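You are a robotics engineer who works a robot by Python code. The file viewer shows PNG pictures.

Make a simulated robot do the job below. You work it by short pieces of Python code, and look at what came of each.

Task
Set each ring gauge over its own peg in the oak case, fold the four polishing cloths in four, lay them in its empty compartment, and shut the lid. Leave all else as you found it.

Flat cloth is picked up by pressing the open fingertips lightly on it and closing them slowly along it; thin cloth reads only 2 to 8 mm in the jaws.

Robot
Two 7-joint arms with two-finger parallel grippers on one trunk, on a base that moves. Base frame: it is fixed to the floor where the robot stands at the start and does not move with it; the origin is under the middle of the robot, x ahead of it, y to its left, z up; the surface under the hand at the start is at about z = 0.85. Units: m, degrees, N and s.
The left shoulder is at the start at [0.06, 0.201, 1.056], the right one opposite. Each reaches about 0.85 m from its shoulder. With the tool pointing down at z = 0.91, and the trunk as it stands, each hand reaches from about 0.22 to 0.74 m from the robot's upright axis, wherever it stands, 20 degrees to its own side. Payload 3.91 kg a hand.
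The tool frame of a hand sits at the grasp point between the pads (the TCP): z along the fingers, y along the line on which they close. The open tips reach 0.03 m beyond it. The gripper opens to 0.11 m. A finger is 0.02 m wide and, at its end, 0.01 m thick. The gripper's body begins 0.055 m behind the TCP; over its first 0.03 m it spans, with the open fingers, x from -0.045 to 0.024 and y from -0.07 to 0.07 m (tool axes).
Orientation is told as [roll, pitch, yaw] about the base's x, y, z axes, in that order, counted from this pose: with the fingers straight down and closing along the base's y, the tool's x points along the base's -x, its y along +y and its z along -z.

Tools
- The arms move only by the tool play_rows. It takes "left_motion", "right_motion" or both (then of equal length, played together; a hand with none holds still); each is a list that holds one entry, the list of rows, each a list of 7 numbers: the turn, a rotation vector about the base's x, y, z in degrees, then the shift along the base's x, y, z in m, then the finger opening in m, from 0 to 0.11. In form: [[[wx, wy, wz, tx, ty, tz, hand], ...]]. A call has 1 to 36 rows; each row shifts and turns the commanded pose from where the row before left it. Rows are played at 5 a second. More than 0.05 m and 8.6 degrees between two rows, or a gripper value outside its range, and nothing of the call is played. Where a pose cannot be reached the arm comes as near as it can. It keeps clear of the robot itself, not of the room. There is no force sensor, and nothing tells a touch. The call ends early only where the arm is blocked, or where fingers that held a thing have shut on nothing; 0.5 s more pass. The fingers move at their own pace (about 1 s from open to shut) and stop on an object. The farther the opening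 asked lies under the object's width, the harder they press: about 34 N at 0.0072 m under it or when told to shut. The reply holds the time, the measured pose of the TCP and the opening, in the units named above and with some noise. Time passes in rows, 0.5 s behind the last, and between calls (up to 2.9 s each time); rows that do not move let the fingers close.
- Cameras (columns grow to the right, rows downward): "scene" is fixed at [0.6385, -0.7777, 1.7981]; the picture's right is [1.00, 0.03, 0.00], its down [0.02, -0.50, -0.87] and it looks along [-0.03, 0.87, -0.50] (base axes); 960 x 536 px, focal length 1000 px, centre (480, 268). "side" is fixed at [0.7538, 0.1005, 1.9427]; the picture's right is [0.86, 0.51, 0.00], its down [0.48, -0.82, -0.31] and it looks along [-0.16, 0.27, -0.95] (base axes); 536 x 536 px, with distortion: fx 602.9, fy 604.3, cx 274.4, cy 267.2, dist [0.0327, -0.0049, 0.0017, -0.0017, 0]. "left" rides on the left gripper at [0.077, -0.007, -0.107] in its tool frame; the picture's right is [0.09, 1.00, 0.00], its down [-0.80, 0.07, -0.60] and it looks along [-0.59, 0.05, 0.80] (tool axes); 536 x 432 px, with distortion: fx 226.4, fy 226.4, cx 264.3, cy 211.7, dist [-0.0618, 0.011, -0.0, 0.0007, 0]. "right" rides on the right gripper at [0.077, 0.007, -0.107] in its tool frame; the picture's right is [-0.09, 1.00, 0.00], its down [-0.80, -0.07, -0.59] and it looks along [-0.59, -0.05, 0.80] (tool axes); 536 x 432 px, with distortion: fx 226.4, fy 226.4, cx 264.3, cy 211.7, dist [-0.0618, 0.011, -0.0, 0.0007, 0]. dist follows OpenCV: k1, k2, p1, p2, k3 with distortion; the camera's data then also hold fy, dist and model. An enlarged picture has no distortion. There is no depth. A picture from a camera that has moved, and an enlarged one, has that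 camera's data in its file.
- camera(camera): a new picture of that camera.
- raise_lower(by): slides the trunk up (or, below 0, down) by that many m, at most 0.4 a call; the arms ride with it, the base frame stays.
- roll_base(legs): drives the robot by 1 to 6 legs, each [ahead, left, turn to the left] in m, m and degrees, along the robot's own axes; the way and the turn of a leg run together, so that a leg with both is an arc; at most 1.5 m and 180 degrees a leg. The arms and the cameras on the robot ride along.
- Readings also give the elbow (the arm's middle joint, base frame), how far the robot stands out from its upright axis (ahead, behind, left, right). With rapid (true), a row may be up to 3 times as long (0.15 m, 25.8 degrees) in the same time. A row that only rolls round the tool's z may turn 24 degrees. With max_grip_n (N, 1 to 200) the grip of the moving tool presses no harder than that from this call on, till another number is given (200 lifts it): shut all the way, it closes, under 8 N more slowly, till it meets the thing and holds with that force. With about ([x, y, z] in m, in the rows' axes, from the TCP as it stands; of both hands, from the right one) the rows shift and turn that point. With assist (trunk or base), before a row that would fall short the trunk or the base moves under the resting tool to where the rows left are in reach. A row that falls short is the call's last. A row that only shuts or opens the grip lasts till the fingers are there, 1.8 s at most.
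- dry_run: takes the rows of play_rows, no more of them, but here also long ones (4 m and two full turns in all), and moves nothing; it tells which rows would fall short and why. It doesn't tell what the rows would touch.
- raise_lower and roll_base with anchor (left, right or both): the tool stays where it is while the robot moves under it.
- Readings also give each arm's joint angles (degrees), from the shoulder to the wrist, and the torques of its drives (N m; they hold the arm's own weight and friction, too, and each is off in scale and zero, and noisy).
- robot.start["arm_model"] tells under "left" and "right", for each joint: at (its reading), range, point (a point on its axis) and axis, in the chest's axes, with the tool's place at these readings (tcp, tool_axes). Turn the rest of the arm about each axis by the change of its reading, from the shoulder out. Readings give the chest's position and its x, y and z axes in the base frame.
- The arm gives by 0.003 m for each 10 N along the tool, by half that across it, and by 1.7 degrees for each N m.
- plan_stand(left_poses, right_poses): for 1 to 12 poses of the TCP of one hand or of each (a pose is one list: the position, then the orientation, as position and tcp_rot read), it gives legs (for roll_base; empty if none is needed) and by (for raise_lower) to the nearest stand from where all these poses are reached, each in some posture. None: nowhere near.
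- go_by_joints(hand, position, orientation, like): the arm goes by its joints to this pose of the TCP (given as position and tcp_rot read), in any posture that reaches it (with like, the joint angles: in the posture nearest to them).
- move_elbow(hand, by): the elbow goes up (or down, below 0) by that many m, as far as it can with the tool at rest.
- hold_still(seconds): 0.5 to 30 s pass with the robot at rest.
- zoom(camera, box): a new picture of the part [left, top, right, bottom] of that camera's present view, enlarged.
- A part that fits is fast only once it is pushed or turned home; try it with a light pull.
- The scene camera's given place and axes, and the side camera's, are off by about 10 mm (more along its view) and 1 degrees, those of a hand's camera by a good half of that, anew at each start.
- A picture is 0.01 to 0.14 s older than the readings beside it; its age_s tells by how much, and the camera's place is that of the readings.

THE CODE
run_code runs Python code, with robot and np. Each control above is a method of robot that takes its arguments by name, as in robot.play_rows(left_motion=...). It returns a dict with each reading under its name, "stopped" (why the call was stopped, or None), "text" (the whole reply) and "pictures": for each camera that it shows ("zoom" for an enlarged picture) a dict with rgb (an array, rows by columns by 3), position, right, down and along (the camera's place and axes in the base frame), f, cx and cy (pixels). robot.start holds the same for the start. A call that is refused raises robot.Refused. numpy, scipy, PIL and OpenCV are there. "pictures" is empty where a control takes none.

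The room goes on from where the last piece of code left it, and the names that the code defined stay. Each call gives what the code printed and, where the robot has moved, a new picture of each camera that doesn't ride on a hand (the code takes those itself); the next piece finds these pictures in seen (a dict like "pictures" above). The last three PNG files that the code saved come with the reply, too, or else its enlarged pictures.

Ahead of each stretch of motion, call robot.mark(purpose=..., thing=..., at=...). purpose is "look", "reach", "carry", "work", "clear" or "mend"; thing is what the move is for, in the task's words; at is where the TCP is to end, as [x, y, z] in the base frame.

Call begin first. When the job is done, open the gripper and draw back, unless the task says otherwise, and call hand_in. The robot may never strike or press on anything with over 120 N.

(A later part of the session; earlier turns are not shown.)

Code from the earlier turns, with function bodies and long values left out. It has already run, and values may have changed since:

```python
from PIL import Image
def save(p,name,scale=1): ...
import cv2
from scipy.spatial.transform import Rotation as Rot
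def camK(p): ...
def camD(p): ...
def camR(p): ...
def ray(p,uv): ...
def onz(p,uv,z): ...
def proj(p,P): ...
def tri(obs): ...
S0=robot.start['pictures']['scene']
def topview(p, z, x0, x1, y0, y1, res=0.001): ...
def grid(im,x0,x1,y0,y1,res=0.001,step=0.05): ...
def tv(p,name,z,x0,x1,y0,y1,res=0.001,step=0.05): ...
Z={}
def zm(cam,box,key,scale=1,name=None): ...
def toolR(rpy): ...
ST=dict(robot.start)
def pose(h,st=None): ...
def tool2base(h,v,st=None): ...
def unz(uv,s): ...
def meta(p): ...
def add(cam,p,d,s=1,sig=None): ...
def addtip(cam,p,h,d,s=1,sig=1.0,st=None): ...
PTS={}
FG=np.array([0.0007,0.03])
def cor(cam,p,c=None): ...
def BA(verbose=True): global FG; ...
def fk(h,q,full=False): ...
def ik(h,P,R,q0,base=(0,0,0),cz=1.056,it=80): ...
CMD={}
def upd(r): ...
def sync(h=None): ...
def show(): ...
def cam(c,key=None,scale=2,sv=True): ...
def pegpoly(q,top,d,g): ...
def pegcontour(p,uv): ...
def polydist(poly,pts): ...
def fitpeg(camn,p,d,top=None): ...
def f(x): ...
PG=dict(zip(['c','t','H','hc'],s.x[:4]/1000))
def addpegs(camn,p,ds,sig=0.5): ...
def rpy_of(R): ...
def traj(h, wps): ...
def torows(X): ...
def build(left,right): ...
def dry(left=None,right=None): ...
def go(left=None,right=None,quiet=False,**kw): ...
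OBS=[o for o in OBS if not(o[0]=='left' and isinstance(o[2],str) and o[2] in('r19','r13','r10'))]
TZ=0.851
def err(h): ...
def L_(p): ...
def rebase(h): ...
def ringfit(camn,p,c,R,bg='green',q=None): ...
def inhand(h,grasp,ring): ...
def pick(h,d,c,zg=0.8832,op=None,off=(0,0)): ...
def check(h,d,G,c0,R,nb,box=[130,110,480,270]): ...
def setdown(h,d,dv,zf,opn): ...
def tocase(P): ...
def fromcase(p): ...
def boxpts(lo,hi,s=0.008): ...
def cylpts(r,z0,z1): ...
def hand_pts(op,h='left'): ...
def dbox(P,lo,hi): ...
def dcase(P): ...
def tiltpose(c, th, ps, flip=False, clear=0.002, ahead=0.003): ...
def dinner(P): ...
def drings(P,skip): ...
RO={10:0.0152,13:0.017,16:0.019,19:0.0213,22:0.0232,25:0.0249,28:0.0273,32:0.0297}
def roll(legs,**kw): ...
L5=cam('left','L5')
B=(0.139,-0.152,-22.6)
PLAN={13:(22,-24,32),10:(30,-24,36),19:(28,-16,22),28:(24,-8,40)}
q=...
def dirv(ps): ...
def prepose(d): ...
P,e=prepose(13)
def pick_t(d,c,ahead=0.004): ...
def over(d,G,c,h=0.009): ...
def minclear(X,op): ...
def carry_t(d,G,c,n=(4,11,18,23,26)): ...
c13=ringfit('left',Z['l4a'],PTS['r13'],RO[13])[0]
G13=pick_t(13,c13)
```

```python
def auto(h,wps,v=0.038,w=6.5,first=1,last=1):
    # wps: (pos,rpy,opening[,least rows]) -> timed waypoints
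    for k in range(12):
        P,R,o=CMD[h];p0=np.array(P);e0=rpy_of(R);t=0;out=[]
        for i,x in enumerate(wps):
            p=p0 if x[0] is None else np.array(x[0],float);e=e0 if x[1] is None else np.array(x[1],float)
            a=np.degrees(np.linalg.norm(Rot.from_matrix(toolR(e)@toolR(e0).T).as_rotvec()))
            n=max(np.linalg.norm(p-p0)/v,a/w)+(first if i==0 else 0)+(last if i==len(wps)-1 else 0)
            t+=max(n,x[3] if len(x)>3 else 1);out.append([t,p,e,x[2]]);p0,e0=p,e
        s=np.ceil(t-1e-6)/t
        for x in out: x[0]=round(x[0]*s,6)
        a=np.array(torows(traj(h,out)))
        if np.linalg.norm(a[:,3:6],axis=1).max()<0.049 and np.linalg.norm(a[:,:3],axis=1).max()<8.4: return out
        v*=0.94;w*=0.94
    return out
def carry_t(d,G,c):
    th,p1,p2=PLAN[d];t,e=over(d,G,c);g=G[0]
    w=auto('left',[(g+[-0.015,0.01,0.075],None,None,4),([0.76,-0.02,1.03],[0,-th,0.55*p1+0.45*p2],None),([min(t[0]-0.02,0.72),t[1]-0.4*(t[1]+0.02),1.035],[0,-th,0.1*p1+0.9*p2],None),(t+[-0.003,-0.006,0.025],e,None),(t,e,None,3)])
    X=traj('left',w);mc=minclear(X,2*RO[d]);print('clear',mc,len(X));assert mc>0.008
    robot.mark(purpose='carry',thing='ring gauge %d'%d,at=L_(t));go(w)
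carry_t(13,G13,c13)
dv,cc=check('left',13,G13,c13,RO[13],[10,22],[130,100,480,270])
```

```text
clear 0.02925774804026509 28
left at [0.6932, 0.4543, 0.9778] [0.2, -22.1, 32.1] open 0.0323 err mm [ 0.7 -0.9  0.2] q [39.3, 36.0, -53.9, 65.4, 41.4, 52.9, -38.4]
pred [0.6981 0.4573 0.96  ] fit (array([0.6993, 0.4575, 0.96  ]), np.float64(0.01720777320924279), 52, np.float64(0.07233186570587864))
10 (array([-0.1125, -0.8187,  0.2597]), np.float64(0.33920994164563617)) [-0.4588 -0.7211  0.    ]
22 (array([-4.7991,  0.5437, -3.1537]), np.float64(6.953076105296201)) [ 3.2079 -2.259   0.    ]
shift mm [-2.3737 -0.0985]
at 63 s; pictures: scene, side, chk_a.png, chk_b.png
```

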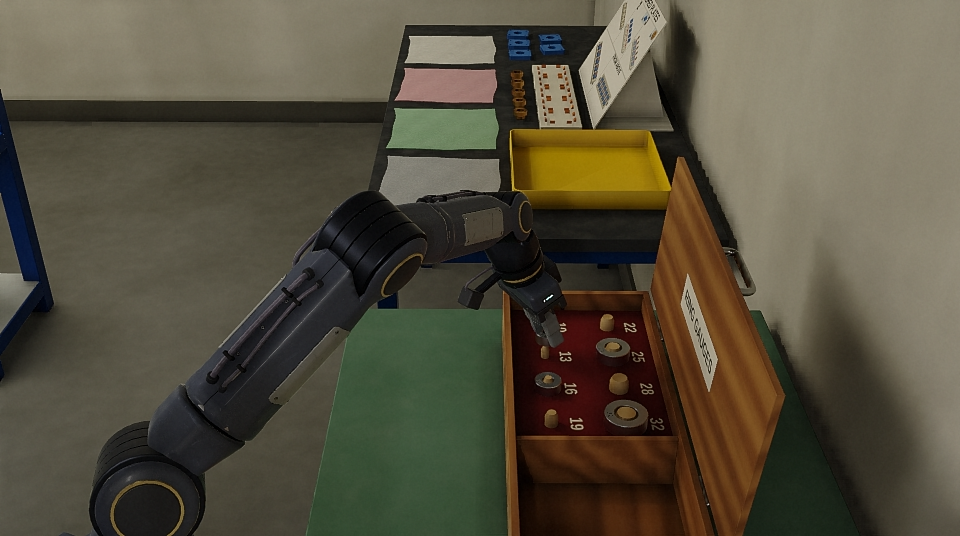

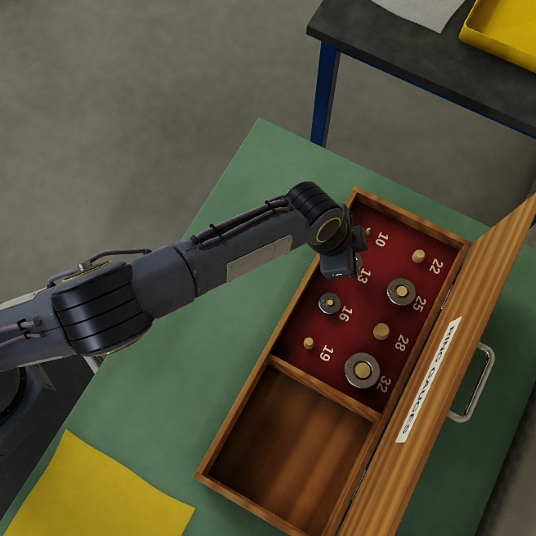

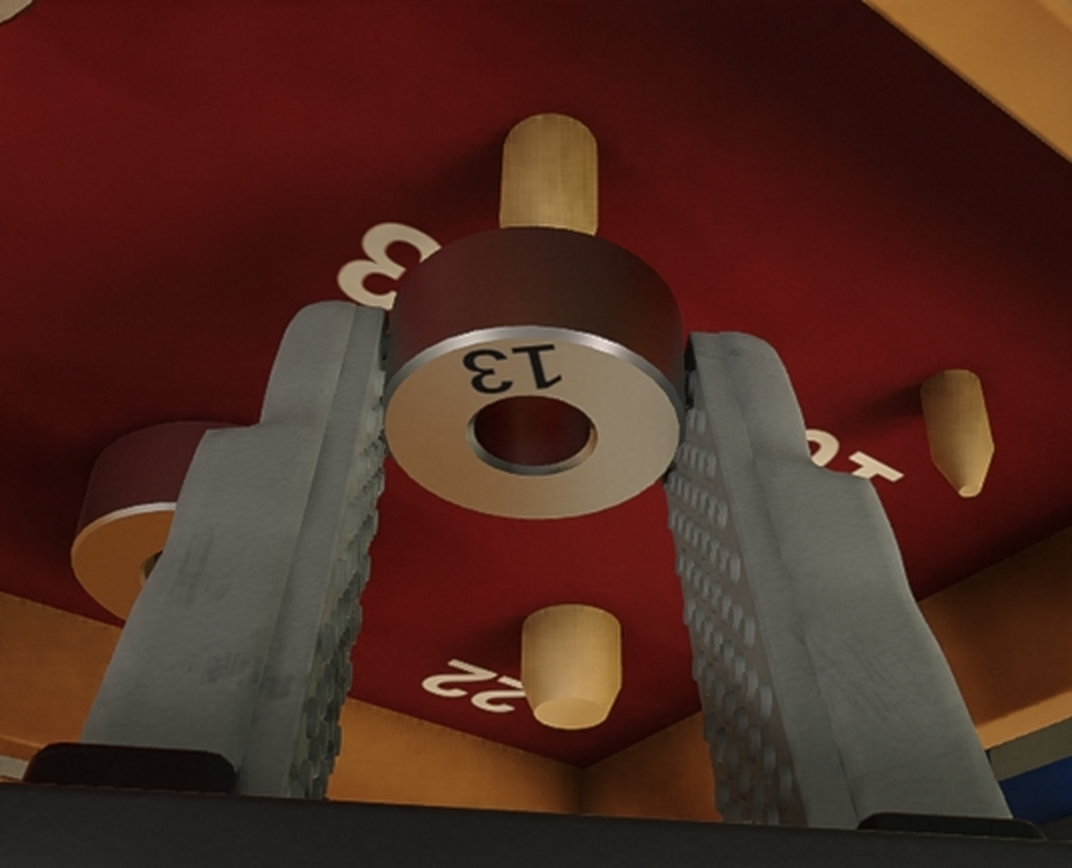

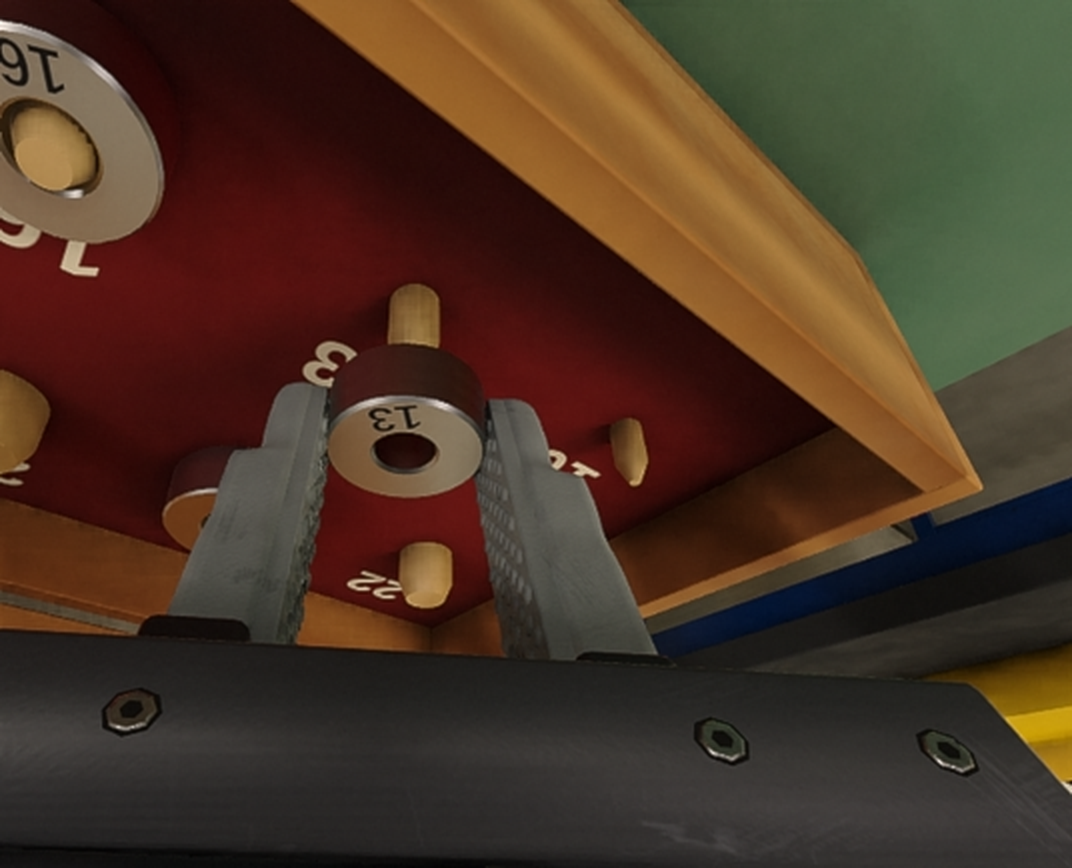

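```python
def overlay(camn,p,name,rings=(),pegs=(),s=2):
    q=cor(camn,p);im=np.array(Image.fromarray(np.asarray(p['rgb']).astype(np.uint8)).resize((int(p['rgb'].shape[1]*s),int(p['rgb'].shape[0]*s)),Image.LANCZOS))
    th=np.linspace(0,2*np.pi,60)
    def pl(uv,col):
        for a in (uv+0.5)*s-0.5: cv2.circle(im,(int(round(a[0])),int(round(a[1]))),1,col,-1)
    for c,d,H in rings:
        for r,dz in[(RO[d],0.0007),(d/2000+0.0007,0),(RO[d],H-0.0007)]:
            pl(proj(q,np.c_[c[0]+r*np.cos(th),c[1]+r*np.sin(th),np.full(60,c[2]-dz)]),(0,255,255))
    for d in pegs: pl(pegpoly(q,PTS['p%d'%d],d,PG),(0,255,0))
    Image.fromarray(im).save(name)
overlay('left',Z['chk_a'],'a.png',[(cc,13,0.0153)],[13,22,10])
zm('scene',[500,305,590,375],'sc',1);overlay('scene',Z['sc'],'b.png',[(cc,13,0.0153)],[13],1.2)
```

```text
at 63 s; pictures: a.png, sc.png, b.png
```

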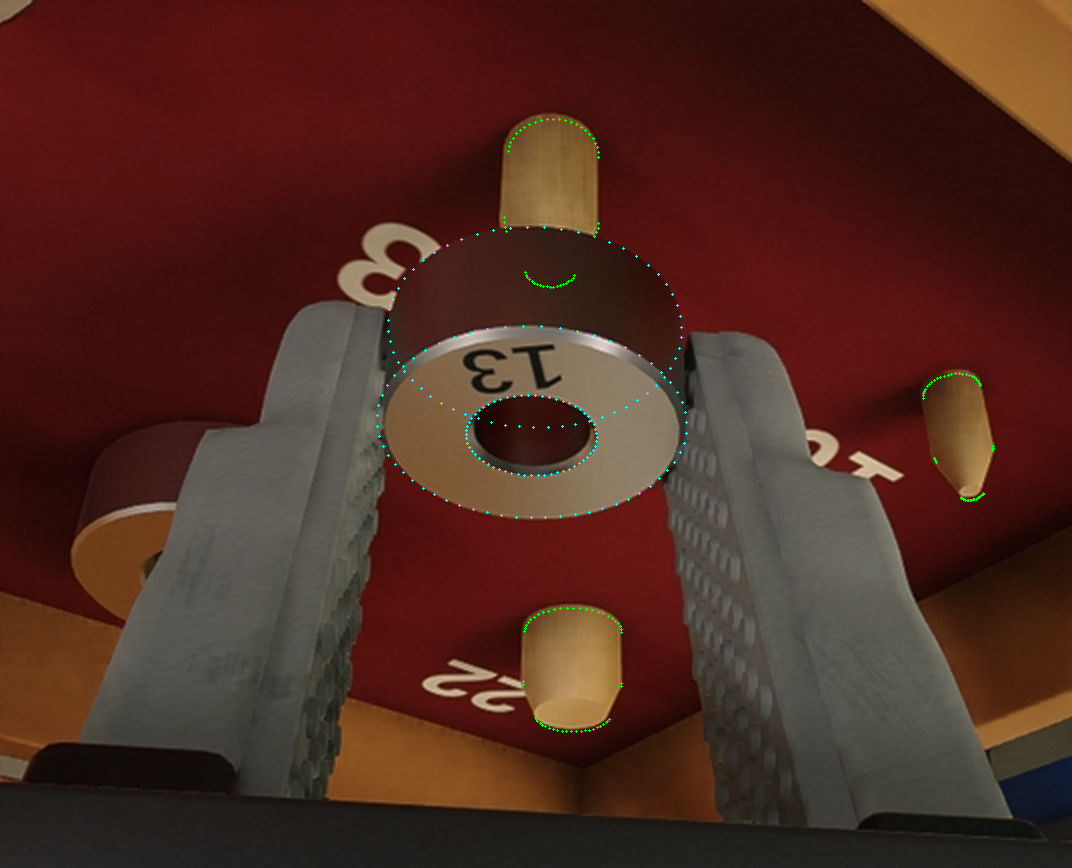

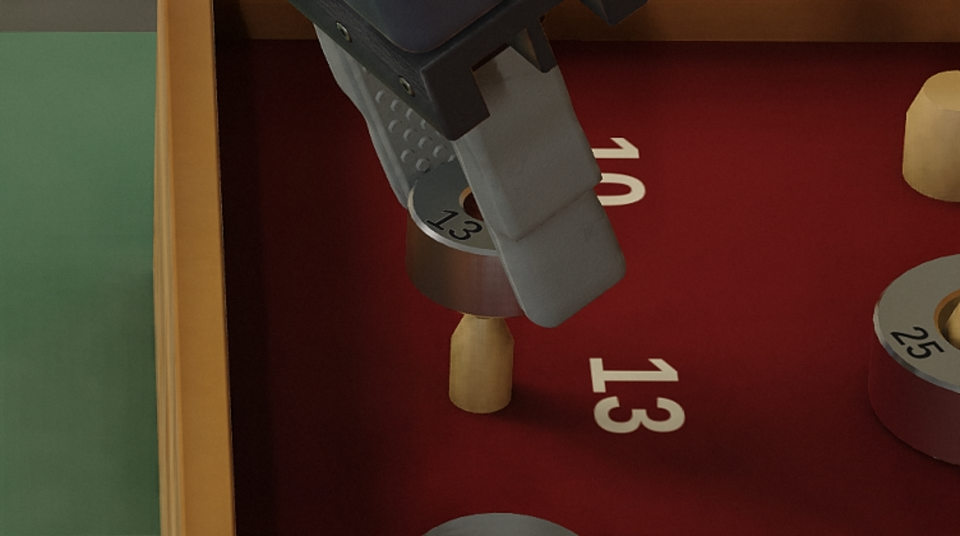

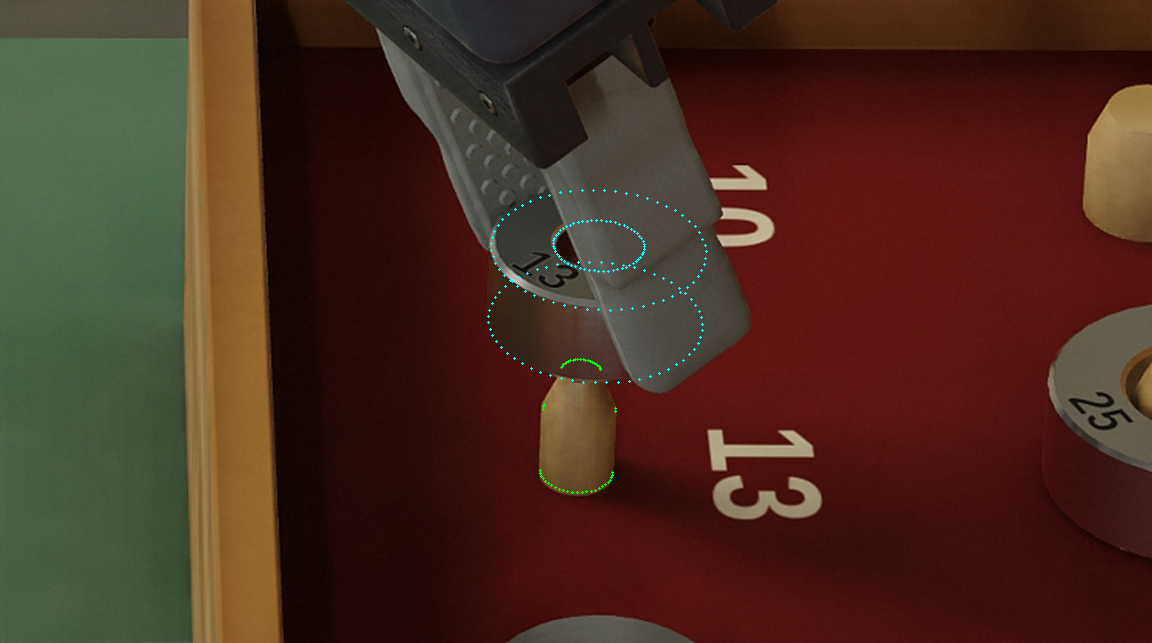

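```python
def back_t(t,d0,d):
    th0,_,p20=PLAN[d0];th,p1,_=PLAN[d];P,e=prepose(d)
    w=auto('left',[(t+[0,0,0.055]-0.012*dirv(p20),None,None,4),([min(t[0]-0.01,0.72),t[1]-0.4*(t[1]+0.02),1.035],[0,-th0,0.9*p20+0.1*p1],None),([0.78,-0.03,1.03],[0,-th,0.45*p20+0.55*p1],2*RO[d]+0.024),(P+[-0.02,0.008,0.05],e,None),(P,e,None,3)])
    X=traj('left',w);mc=minclear(X[2:],2*RO[d]+0.024);print('clear',mc,len(X));assert mc>0.006
    robot.mark(purpose='reach',thing='ring gauge %d'%d,at=L_(P));go(w)
    zm('left',[170,90,360,240],'l4a',2);o=ringfit('left',Z['l4a'],PTS['r%d'%d],RO[d]);print(o,PTS['r%d'%d]);return o[0]
t=setdown('left',13,np.array([-0.0021,0.0001]),G13[0][2]+0.0652,2*RO[13]+0.011)
c10=back_t(t,13,10)
```

```text
left at [0.6909, 0.4548, 0.9491] [0.0, -22.2, 32.1] open 0.0323 err mm [-0.2  0.4 -0.2] q [40.4, 38.1, -53.1, 67.5, 44.7, 49.7, -41.5]
[-1.26, -16.82, -3.93, -4.06, -0.17, -0.39, -0.03]
clear 0.01679597841461203 29
left at [0.9192, -0.2769, 0.9226] [-0.1, -30.0, -24.0] open 0.0536 err mm [-0.9  0.1 -0.2] q [-16.3, 70.7, -42.0, 43.0, 25.6, 43.4, -10.6]
(array([ 0.9344, -0.2823,  0.8661]), np.float64(0.015087822600091465), 90, np.float64(0.09891055585671463), array([274.0555, 171.3259])) [ 0.9353 -0.2838  0.8661]
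at 72 s; pictures: scene, side, l4a.png
```

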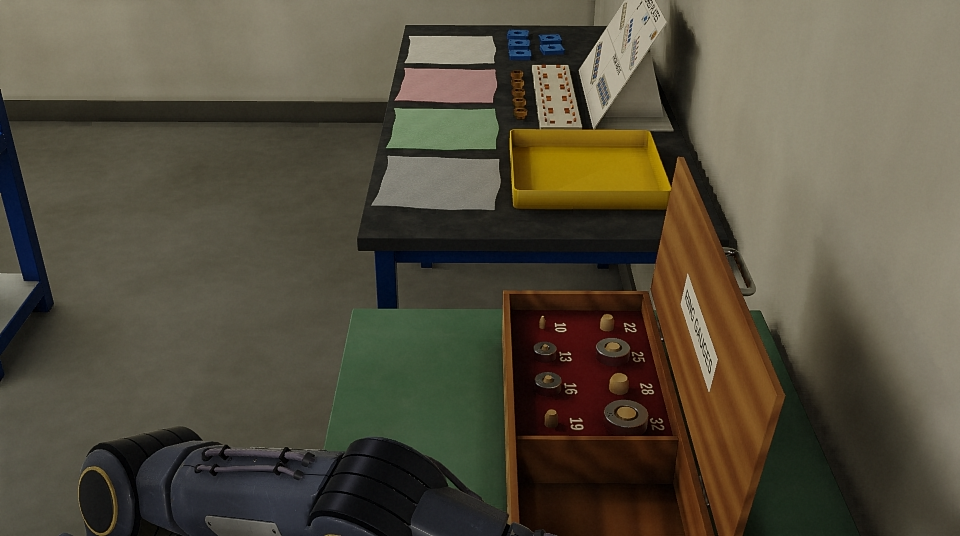

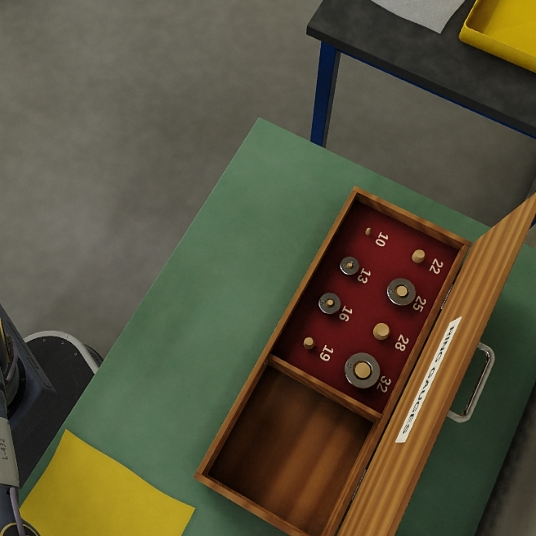

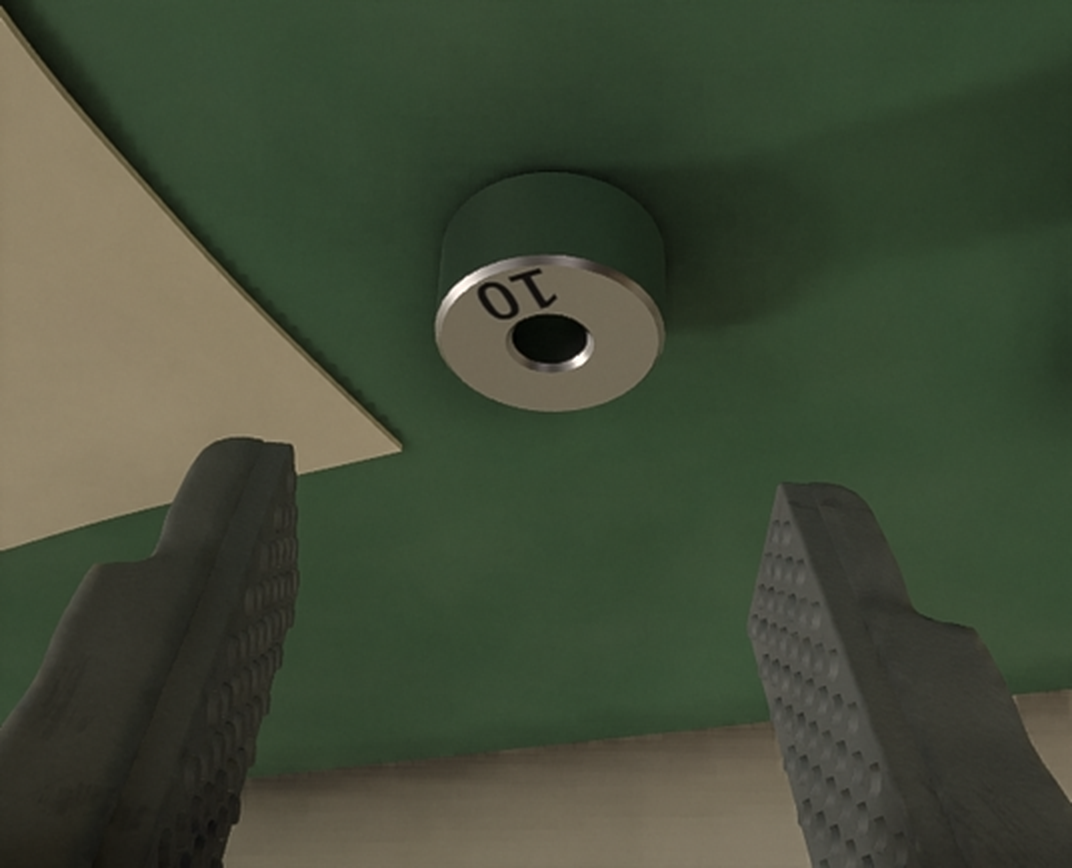

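```python
def pick_t(d,c,ahead=0.003,gap=0.014):
    th,p1,p2=PLAN[d];P,R=tiltpose(c,th,p1,ahead=ahead)
    rebase('left');robot.mark(purpose='reach',thing='ring gauge %d'%d,at=L_(P))
    go([(5,P,[0,-th,p1],2*RO[d]+gap),(6,None,None,0.0)],max_grip_n=25)
    G=pose('left');rebase('left')
    assert abs(ST['left_opening']-2*RO[d]+0.001)<0.004
    return G
def views(d,c,H):
    overlay('left',Z['chk_a'],'a.png',[(c,d,H)],[d],1.5)
    u=proj(cor('scene',S0),PTS['p%d'%d]+[0,0,0.008]);zm('scene',[int(u[0]-45),int(u[1]-35),int(u[0]+45),int(u[1]+35)],'sc',1,'tmp.jpg');overlay('scene',Z['sc'],'b.png',[(c,d,H)],[d],1)
def check(h,d,G,c0,R,nb,box=[130,100,480,270]):
    zm(h,[170,120,360,260],'chk_a',2,'tmp.jpg');zm(h,box,'chk_b',2,'tmp.jpg')
    c=inhand(h,G,c0);o=ringfit(h,Z['chk_a'],c,R,'red');print('pred',c,'fit',o[:4])
    dv=(PTS['p%d'%d]-o[0])[:2];print('shift mm',1000*dv);views(d,o[0],c0[2]-TZ);return dv,o[0]
G10=pick_t(10,c10,gap=0.011);carry_t(10,G10,c10+0.001*dirv(-24))
dv,cc=check('left',10,G10,c10,RO[10],[22])
```

```text
left at [0.9266, -0.2789, 0.8829] [0.0, -30.0, -24.1] open 0.0293 err mm [ 0.  -0.1  0.1] q [-13.9, 75.5, -42.0, 39.9, 27.4, 41.4, -11.0]
clear 0.02237914050729919 31
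left at [0.6875, 0.531, 0.9756] [0.1, -29.9, 35.9] open 0.0293 err mm [-0.   0.6 -0.7] q [52.8, 40.0, -47.6, 55.9, 49.0, 49.8, -41.9]
pred [0.6943 0.5361 0.9588] fit (array([0.6956, 0.5359, 0.9588]), np.float64(0.01539195562118045), 50, np.float64(0.07754959708911308))
shift mm [-0.4316  0.1818]
at 82 s; pictures: scene, side, a.png, b.png
```

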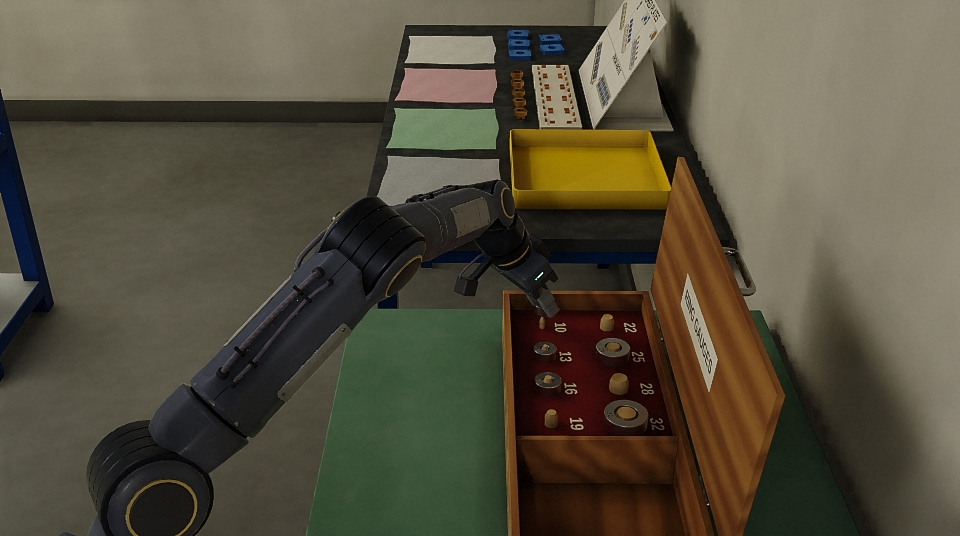

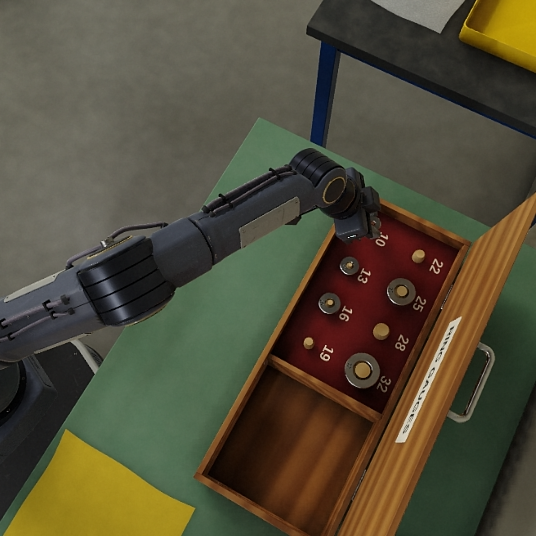

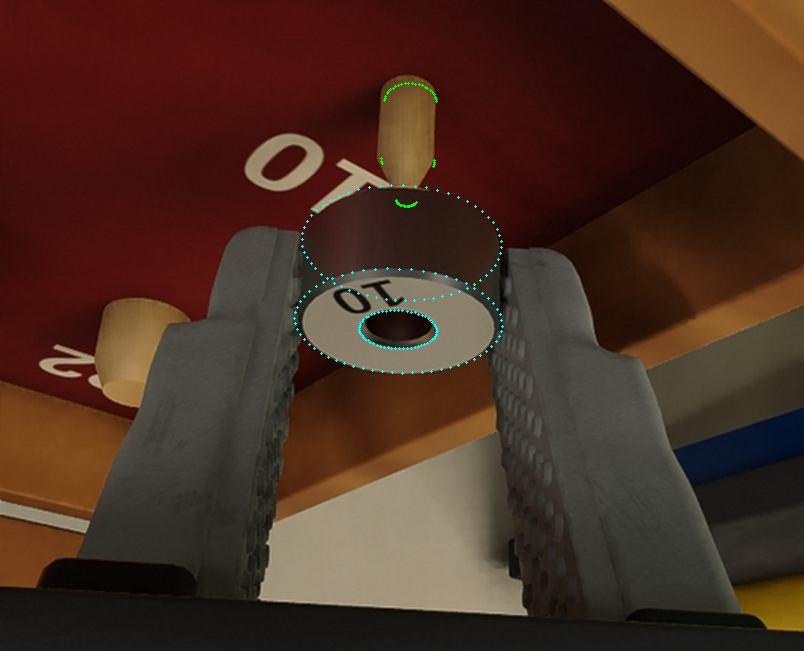

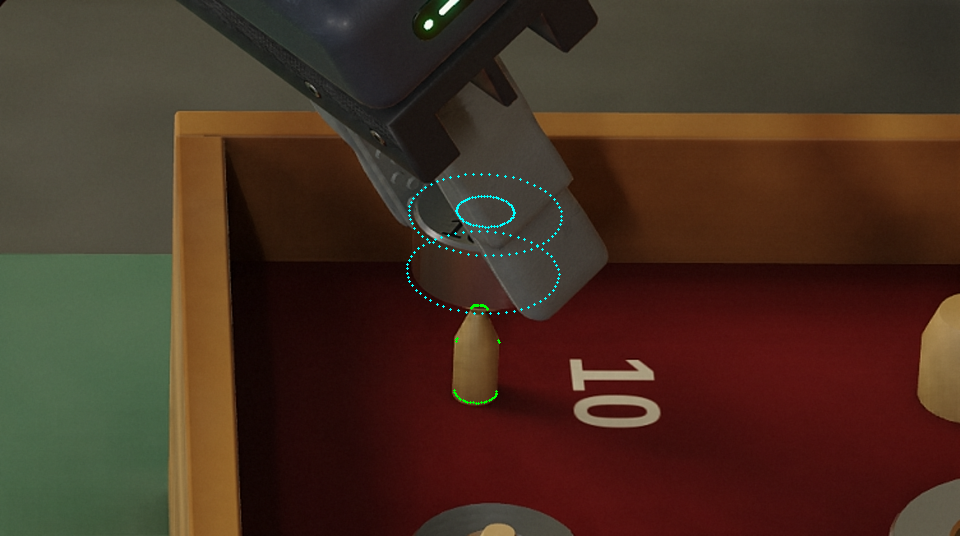

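```python
t=setdown('left',10,np.array([-0.0009,0.0]),G10[0][2]+0.065,2*RO[10]+0.011)
c19=back_t(t,10,19);L6=cam('left','L6')
```

```text
left at [0.6864, 0.5304, 0.9489] [0.0, -29.9, 35.9] open 0.0293 err mm [-0.2 -0.6  1. ] q [53.7, 41.6, -45.7, 57.5, 50.3, 46.7, -44.0]
[-1.79, -19.04, -2.67, -5.65, 0.47, -0.79, -0.03]
clear 0.010069962965478399 29
left at [0.9435, -0.1863, 0.9233] [0.0, -27.8, -16.0] open 0.0661 err mm [ 0.3 -1.7  0.4] q [-10.1, 67.9, -44.0, 43.4, 26.0, 46.0, -10.1]
(array([ 0.9575, -0.1881,  0.8677]), np.float64(0.02093455528626442), 90, np.float64(0.10161744676466695), array([277.4289, 176.184 ])) [ 0.9582 -0.1889  0.8677]
at 91 s; pictures: scene, side, l4a.png, L6.png
```

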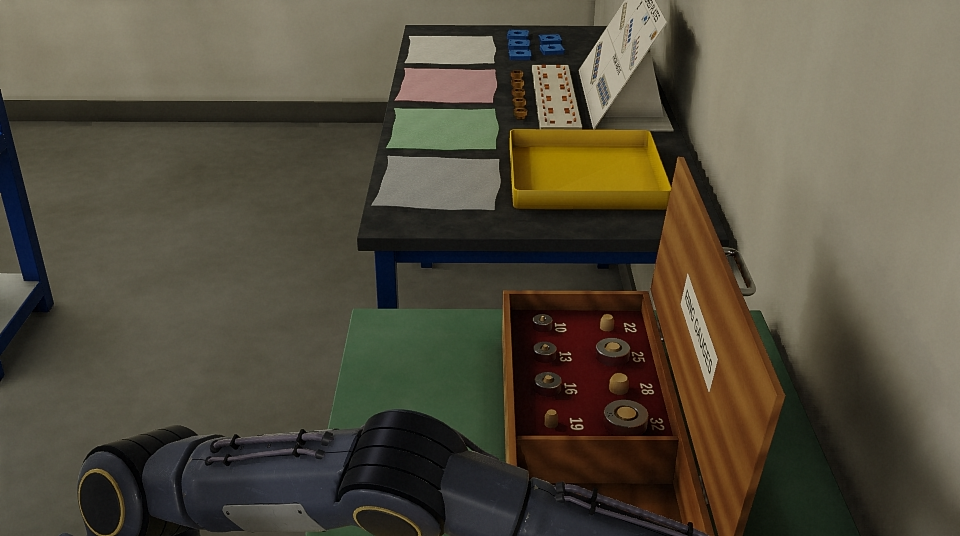

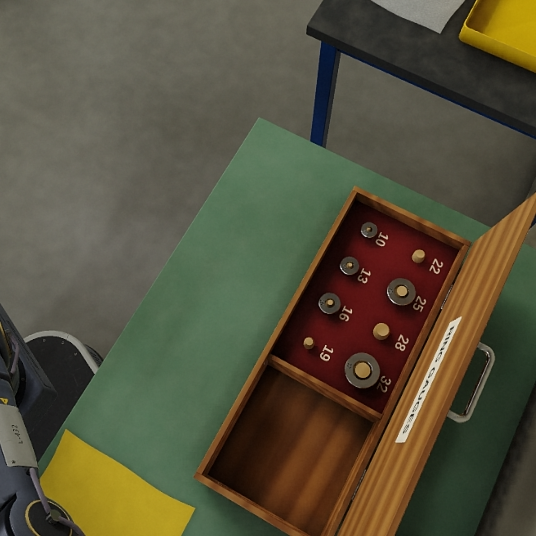

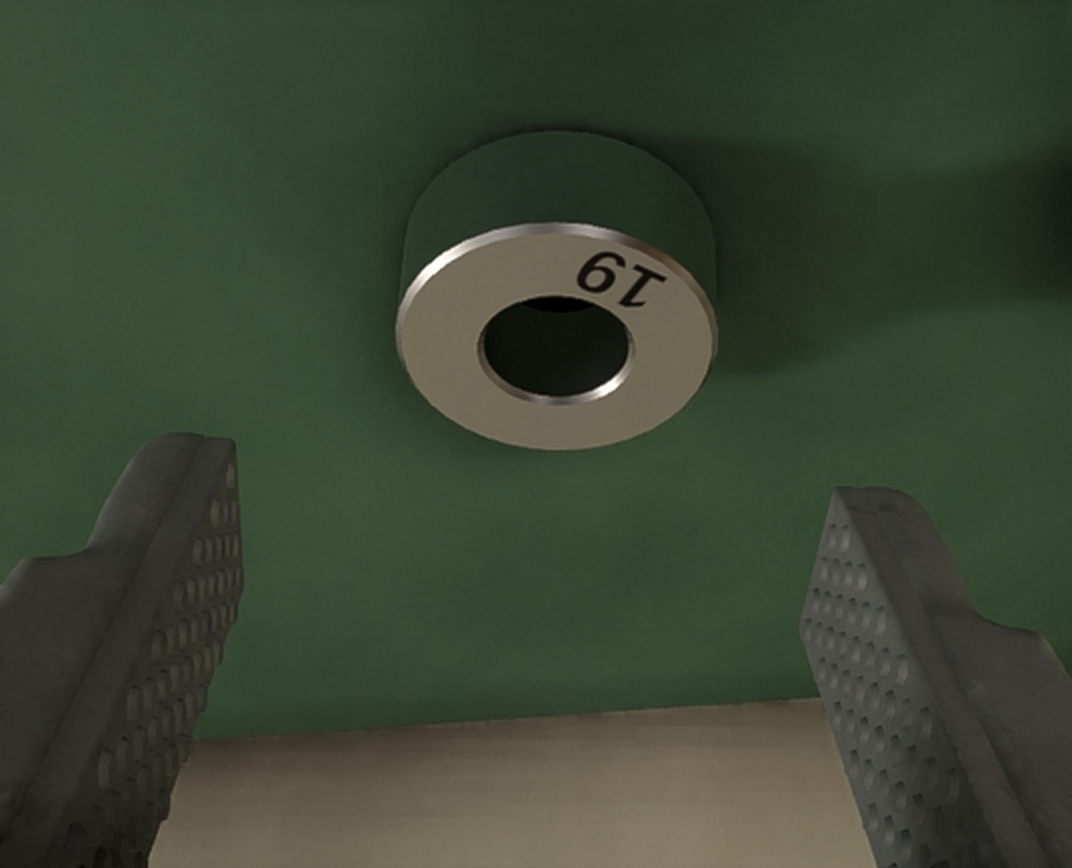

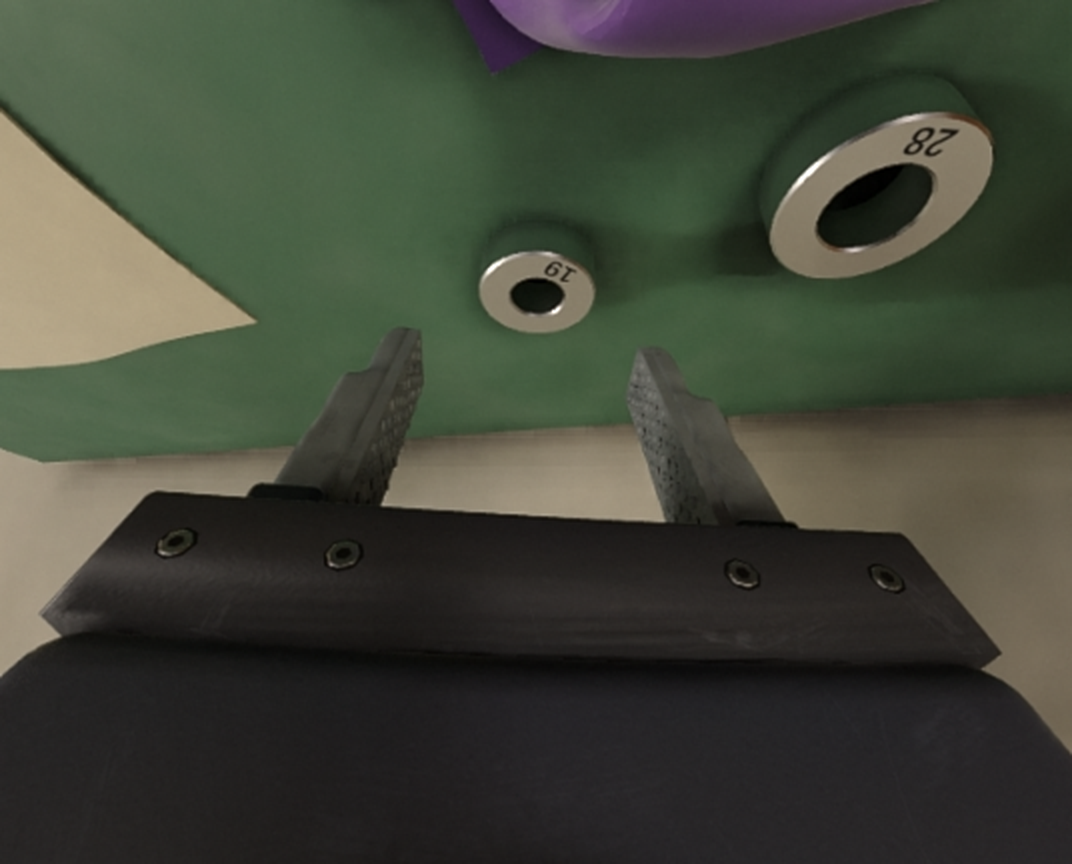

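```python
for ps in(0,5,10,15,20,25):
    P,R=tiltpose(PTS['p19'],28,ps);P=P+[0,0,0.065];A=P+hand_pts(2*RO[19]+0.01)['fing']@R.T
    print(ps,round(1000*dinner(A).min()),round(1000*drings(A,19).min()))
PLAN[19]=(28,-16,12)
G19=pick_t(19,c19);carry_t(19,G19,c19+0.001*dirv(-16))
dv,cc=check('left',19,G19,c19,RO[19],[22])
```

```text
0 12 17
5 11 18
10 9 19
15 9 20
20 8 19
25 8 19
left at [0.9497, -0.1853, 0.8834] [-0.2, -28.1, -15.9] open 0.041 err mm [-0.5  0.8  0.5] q [-7.5, 71.6, -42.2, 42.1, 26.5, 42.5, -10.7]
clear 0.022286729256838826 24
left at [0.6933, 0.3014, 0.9763] [-0.3, -28.0, 12.2] open 0.041 err mm [ 0.3  0.5 -0.6] q [15.0, 20.6, -55.6, 96.0, 41.2, 34.3, -58.6]
pred [0.7015 0.3025 0.9606] fit (array([0.7017, 0.3027, 0.9606]), np.float64(0.020995778765780147), 48, np.float64(0.10323933706313758))
shift mm [ 0.5275 -0.4035]
at 98 s; pictures: scene, side, a.png, b.png
```

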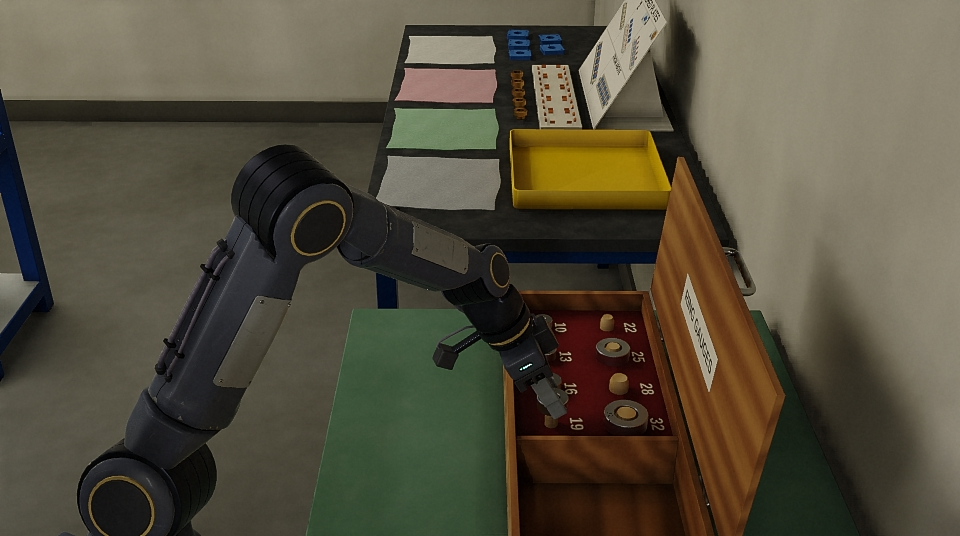

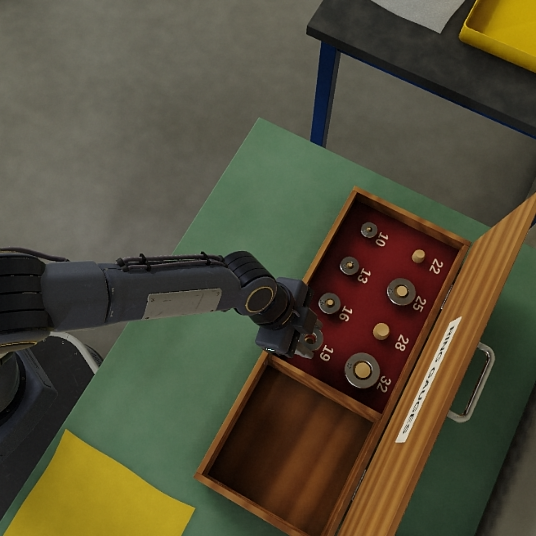

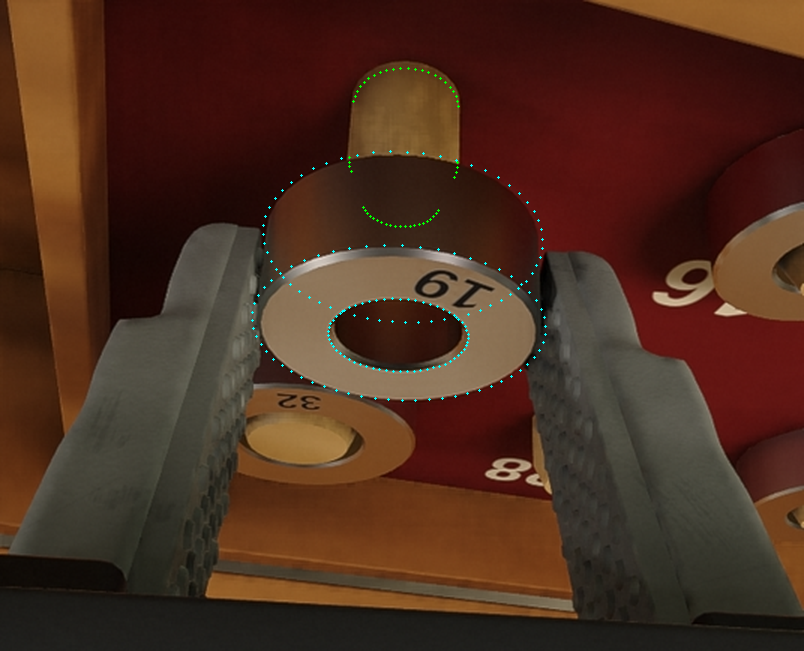

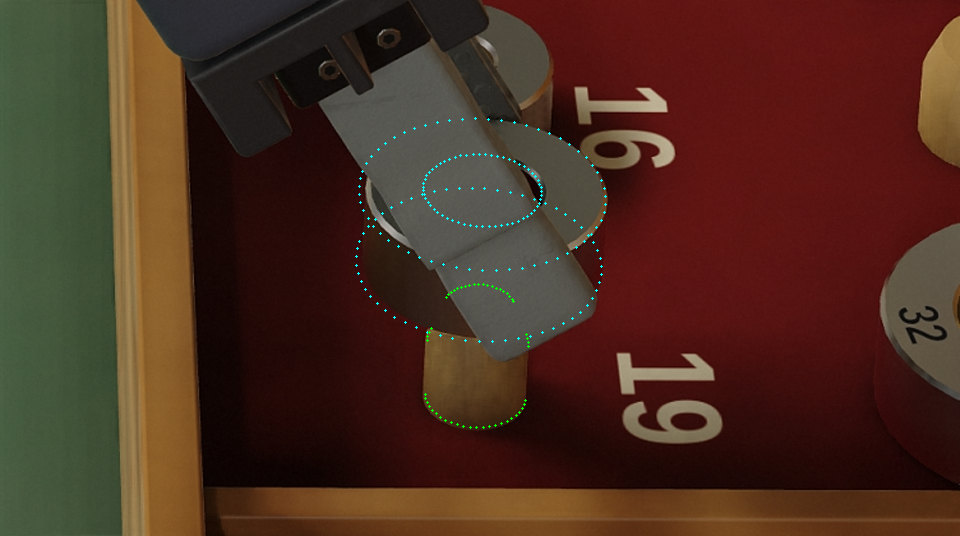

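```python
t=setdown('left',19,np.array([-0.0002,-0.0004]),G19[0][2]+0.065,2*RO[19]+0.009)
PLAN[28]=(24,0,40)
c28=back_t(t,19,28);L7=cam('left','L7')
```

```text
left at [0.693, 0.3012, 0.9486] [-0.4, -27.9, 12.2] open 0.041 err mm [-0.1  0.2  0.2] q [20.2, 23.0, -50.7, 97.3, 46.4, 31.4, -64.0]
[-2.49, -11.53, -1.49, -5.79, 0.44, -0.58, -0.02]
clear 0.003777924092129653 22
Traceback (most recent call last):
  File "code39", line 4, in <module>
    c28=back_t(t,19,28);L7=cam('left','L7')
  File "code35", line 5, in back_t
    X=traj('left',w);mc=minclear(X[2:],2*RO[d]+0.024);print('clear',mc,len(X));assert mc>0.006
                                                                                      ^^^^^^^^
AssertionError
at 101 s; pictures: scene, side
```

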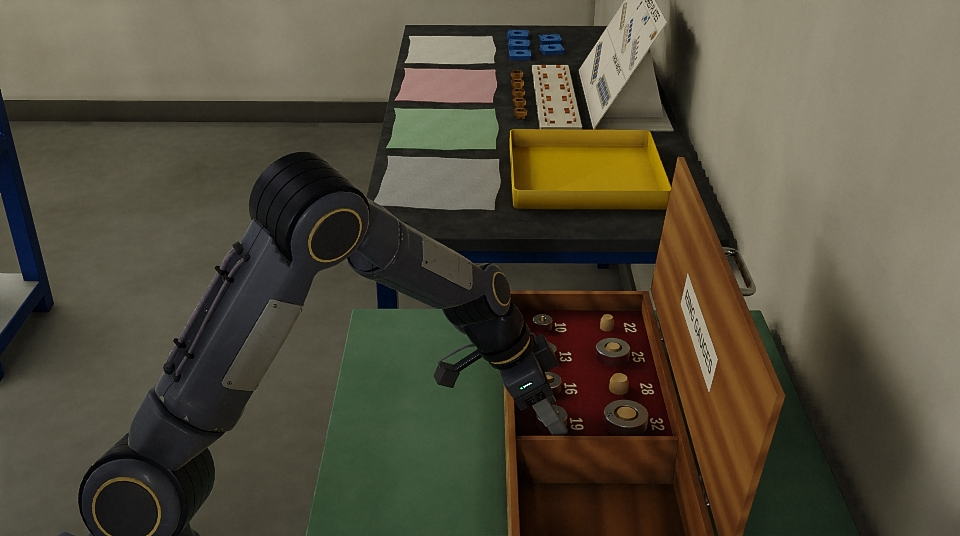

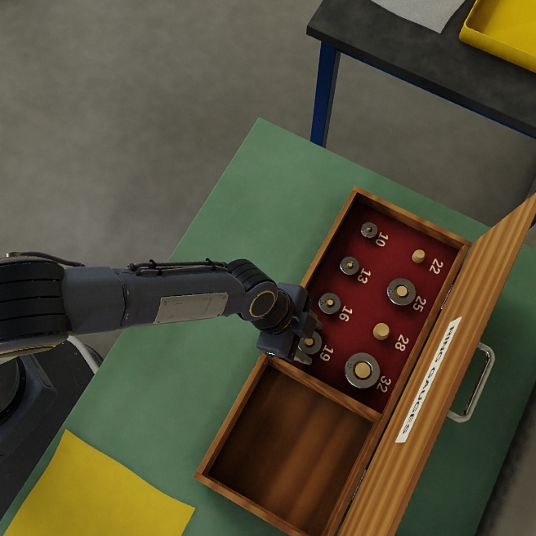

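```python
def minclear(X,op=None):
    out=[]
    for x in X:
        A=np.concatenate(list(hand_pts(max(x[6],op or 0)).values()));out.append(dinner(x[:3]+A@toolR(x[3:6]).T).min())
    return min(out)
def back_t(t,d0,d):
    th0,_,p20=PLAN[d0];th,p1,_=PLAN[d];P,e=prepose(d)
    w=auto('left',[(t+[0,0,0.055]-0.005*dirv(p20),None,None,4),([min(t[0]+0.01,0.72),t[1]-0.4*(t[1]+0.02),1.035],[0,-th0,0.9*p20+0.1*p1],None),([0.78,-0.03,1.03],[0,-th,0.45*p20+0.55*p1],2*RO[d]+0.02),(P+[-0.02,0.0,0.05],e,None),(P,e,None,3)])
    X=traj('left',w);mc=minclear(X[1:]);print('clear',mc,len(X));assert mc>0.006
    robot.mark(purpose='reach',thing='ring gauge %d'%d,at=L_(P));go(w)
    zm('left',[170,90,360,240],'l4a',2);o=ringfit('left',Z['l4a'],PTS['r%d'%d],RO[d]);print(o,PTS['r%d'%d]);return o[0]
c28=back_t(t,19,28);L7=cam('left','L7')
```

```text
clear 0.010994602862655061 22
left at [0.9228, -0.0883, 0.9224] [0.0, -24.1, -0.1] open 0.0749 err mm [ 0.1  0.4 -0.8] q [-11.2, 63.5, -54.0, 55.2, 31.5, 45.9, -5.1]
(array([ 0.9358, -0.0888,  0.8684]), np.float64(0.02703745503940717), 90, np.float64(0.13374781189175006), array([267.046 , 188.5183])) [ 0.9362 -0.0887  0.8684]
at 106 s; pictures: scene, side, l4a.png, L7.png
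```

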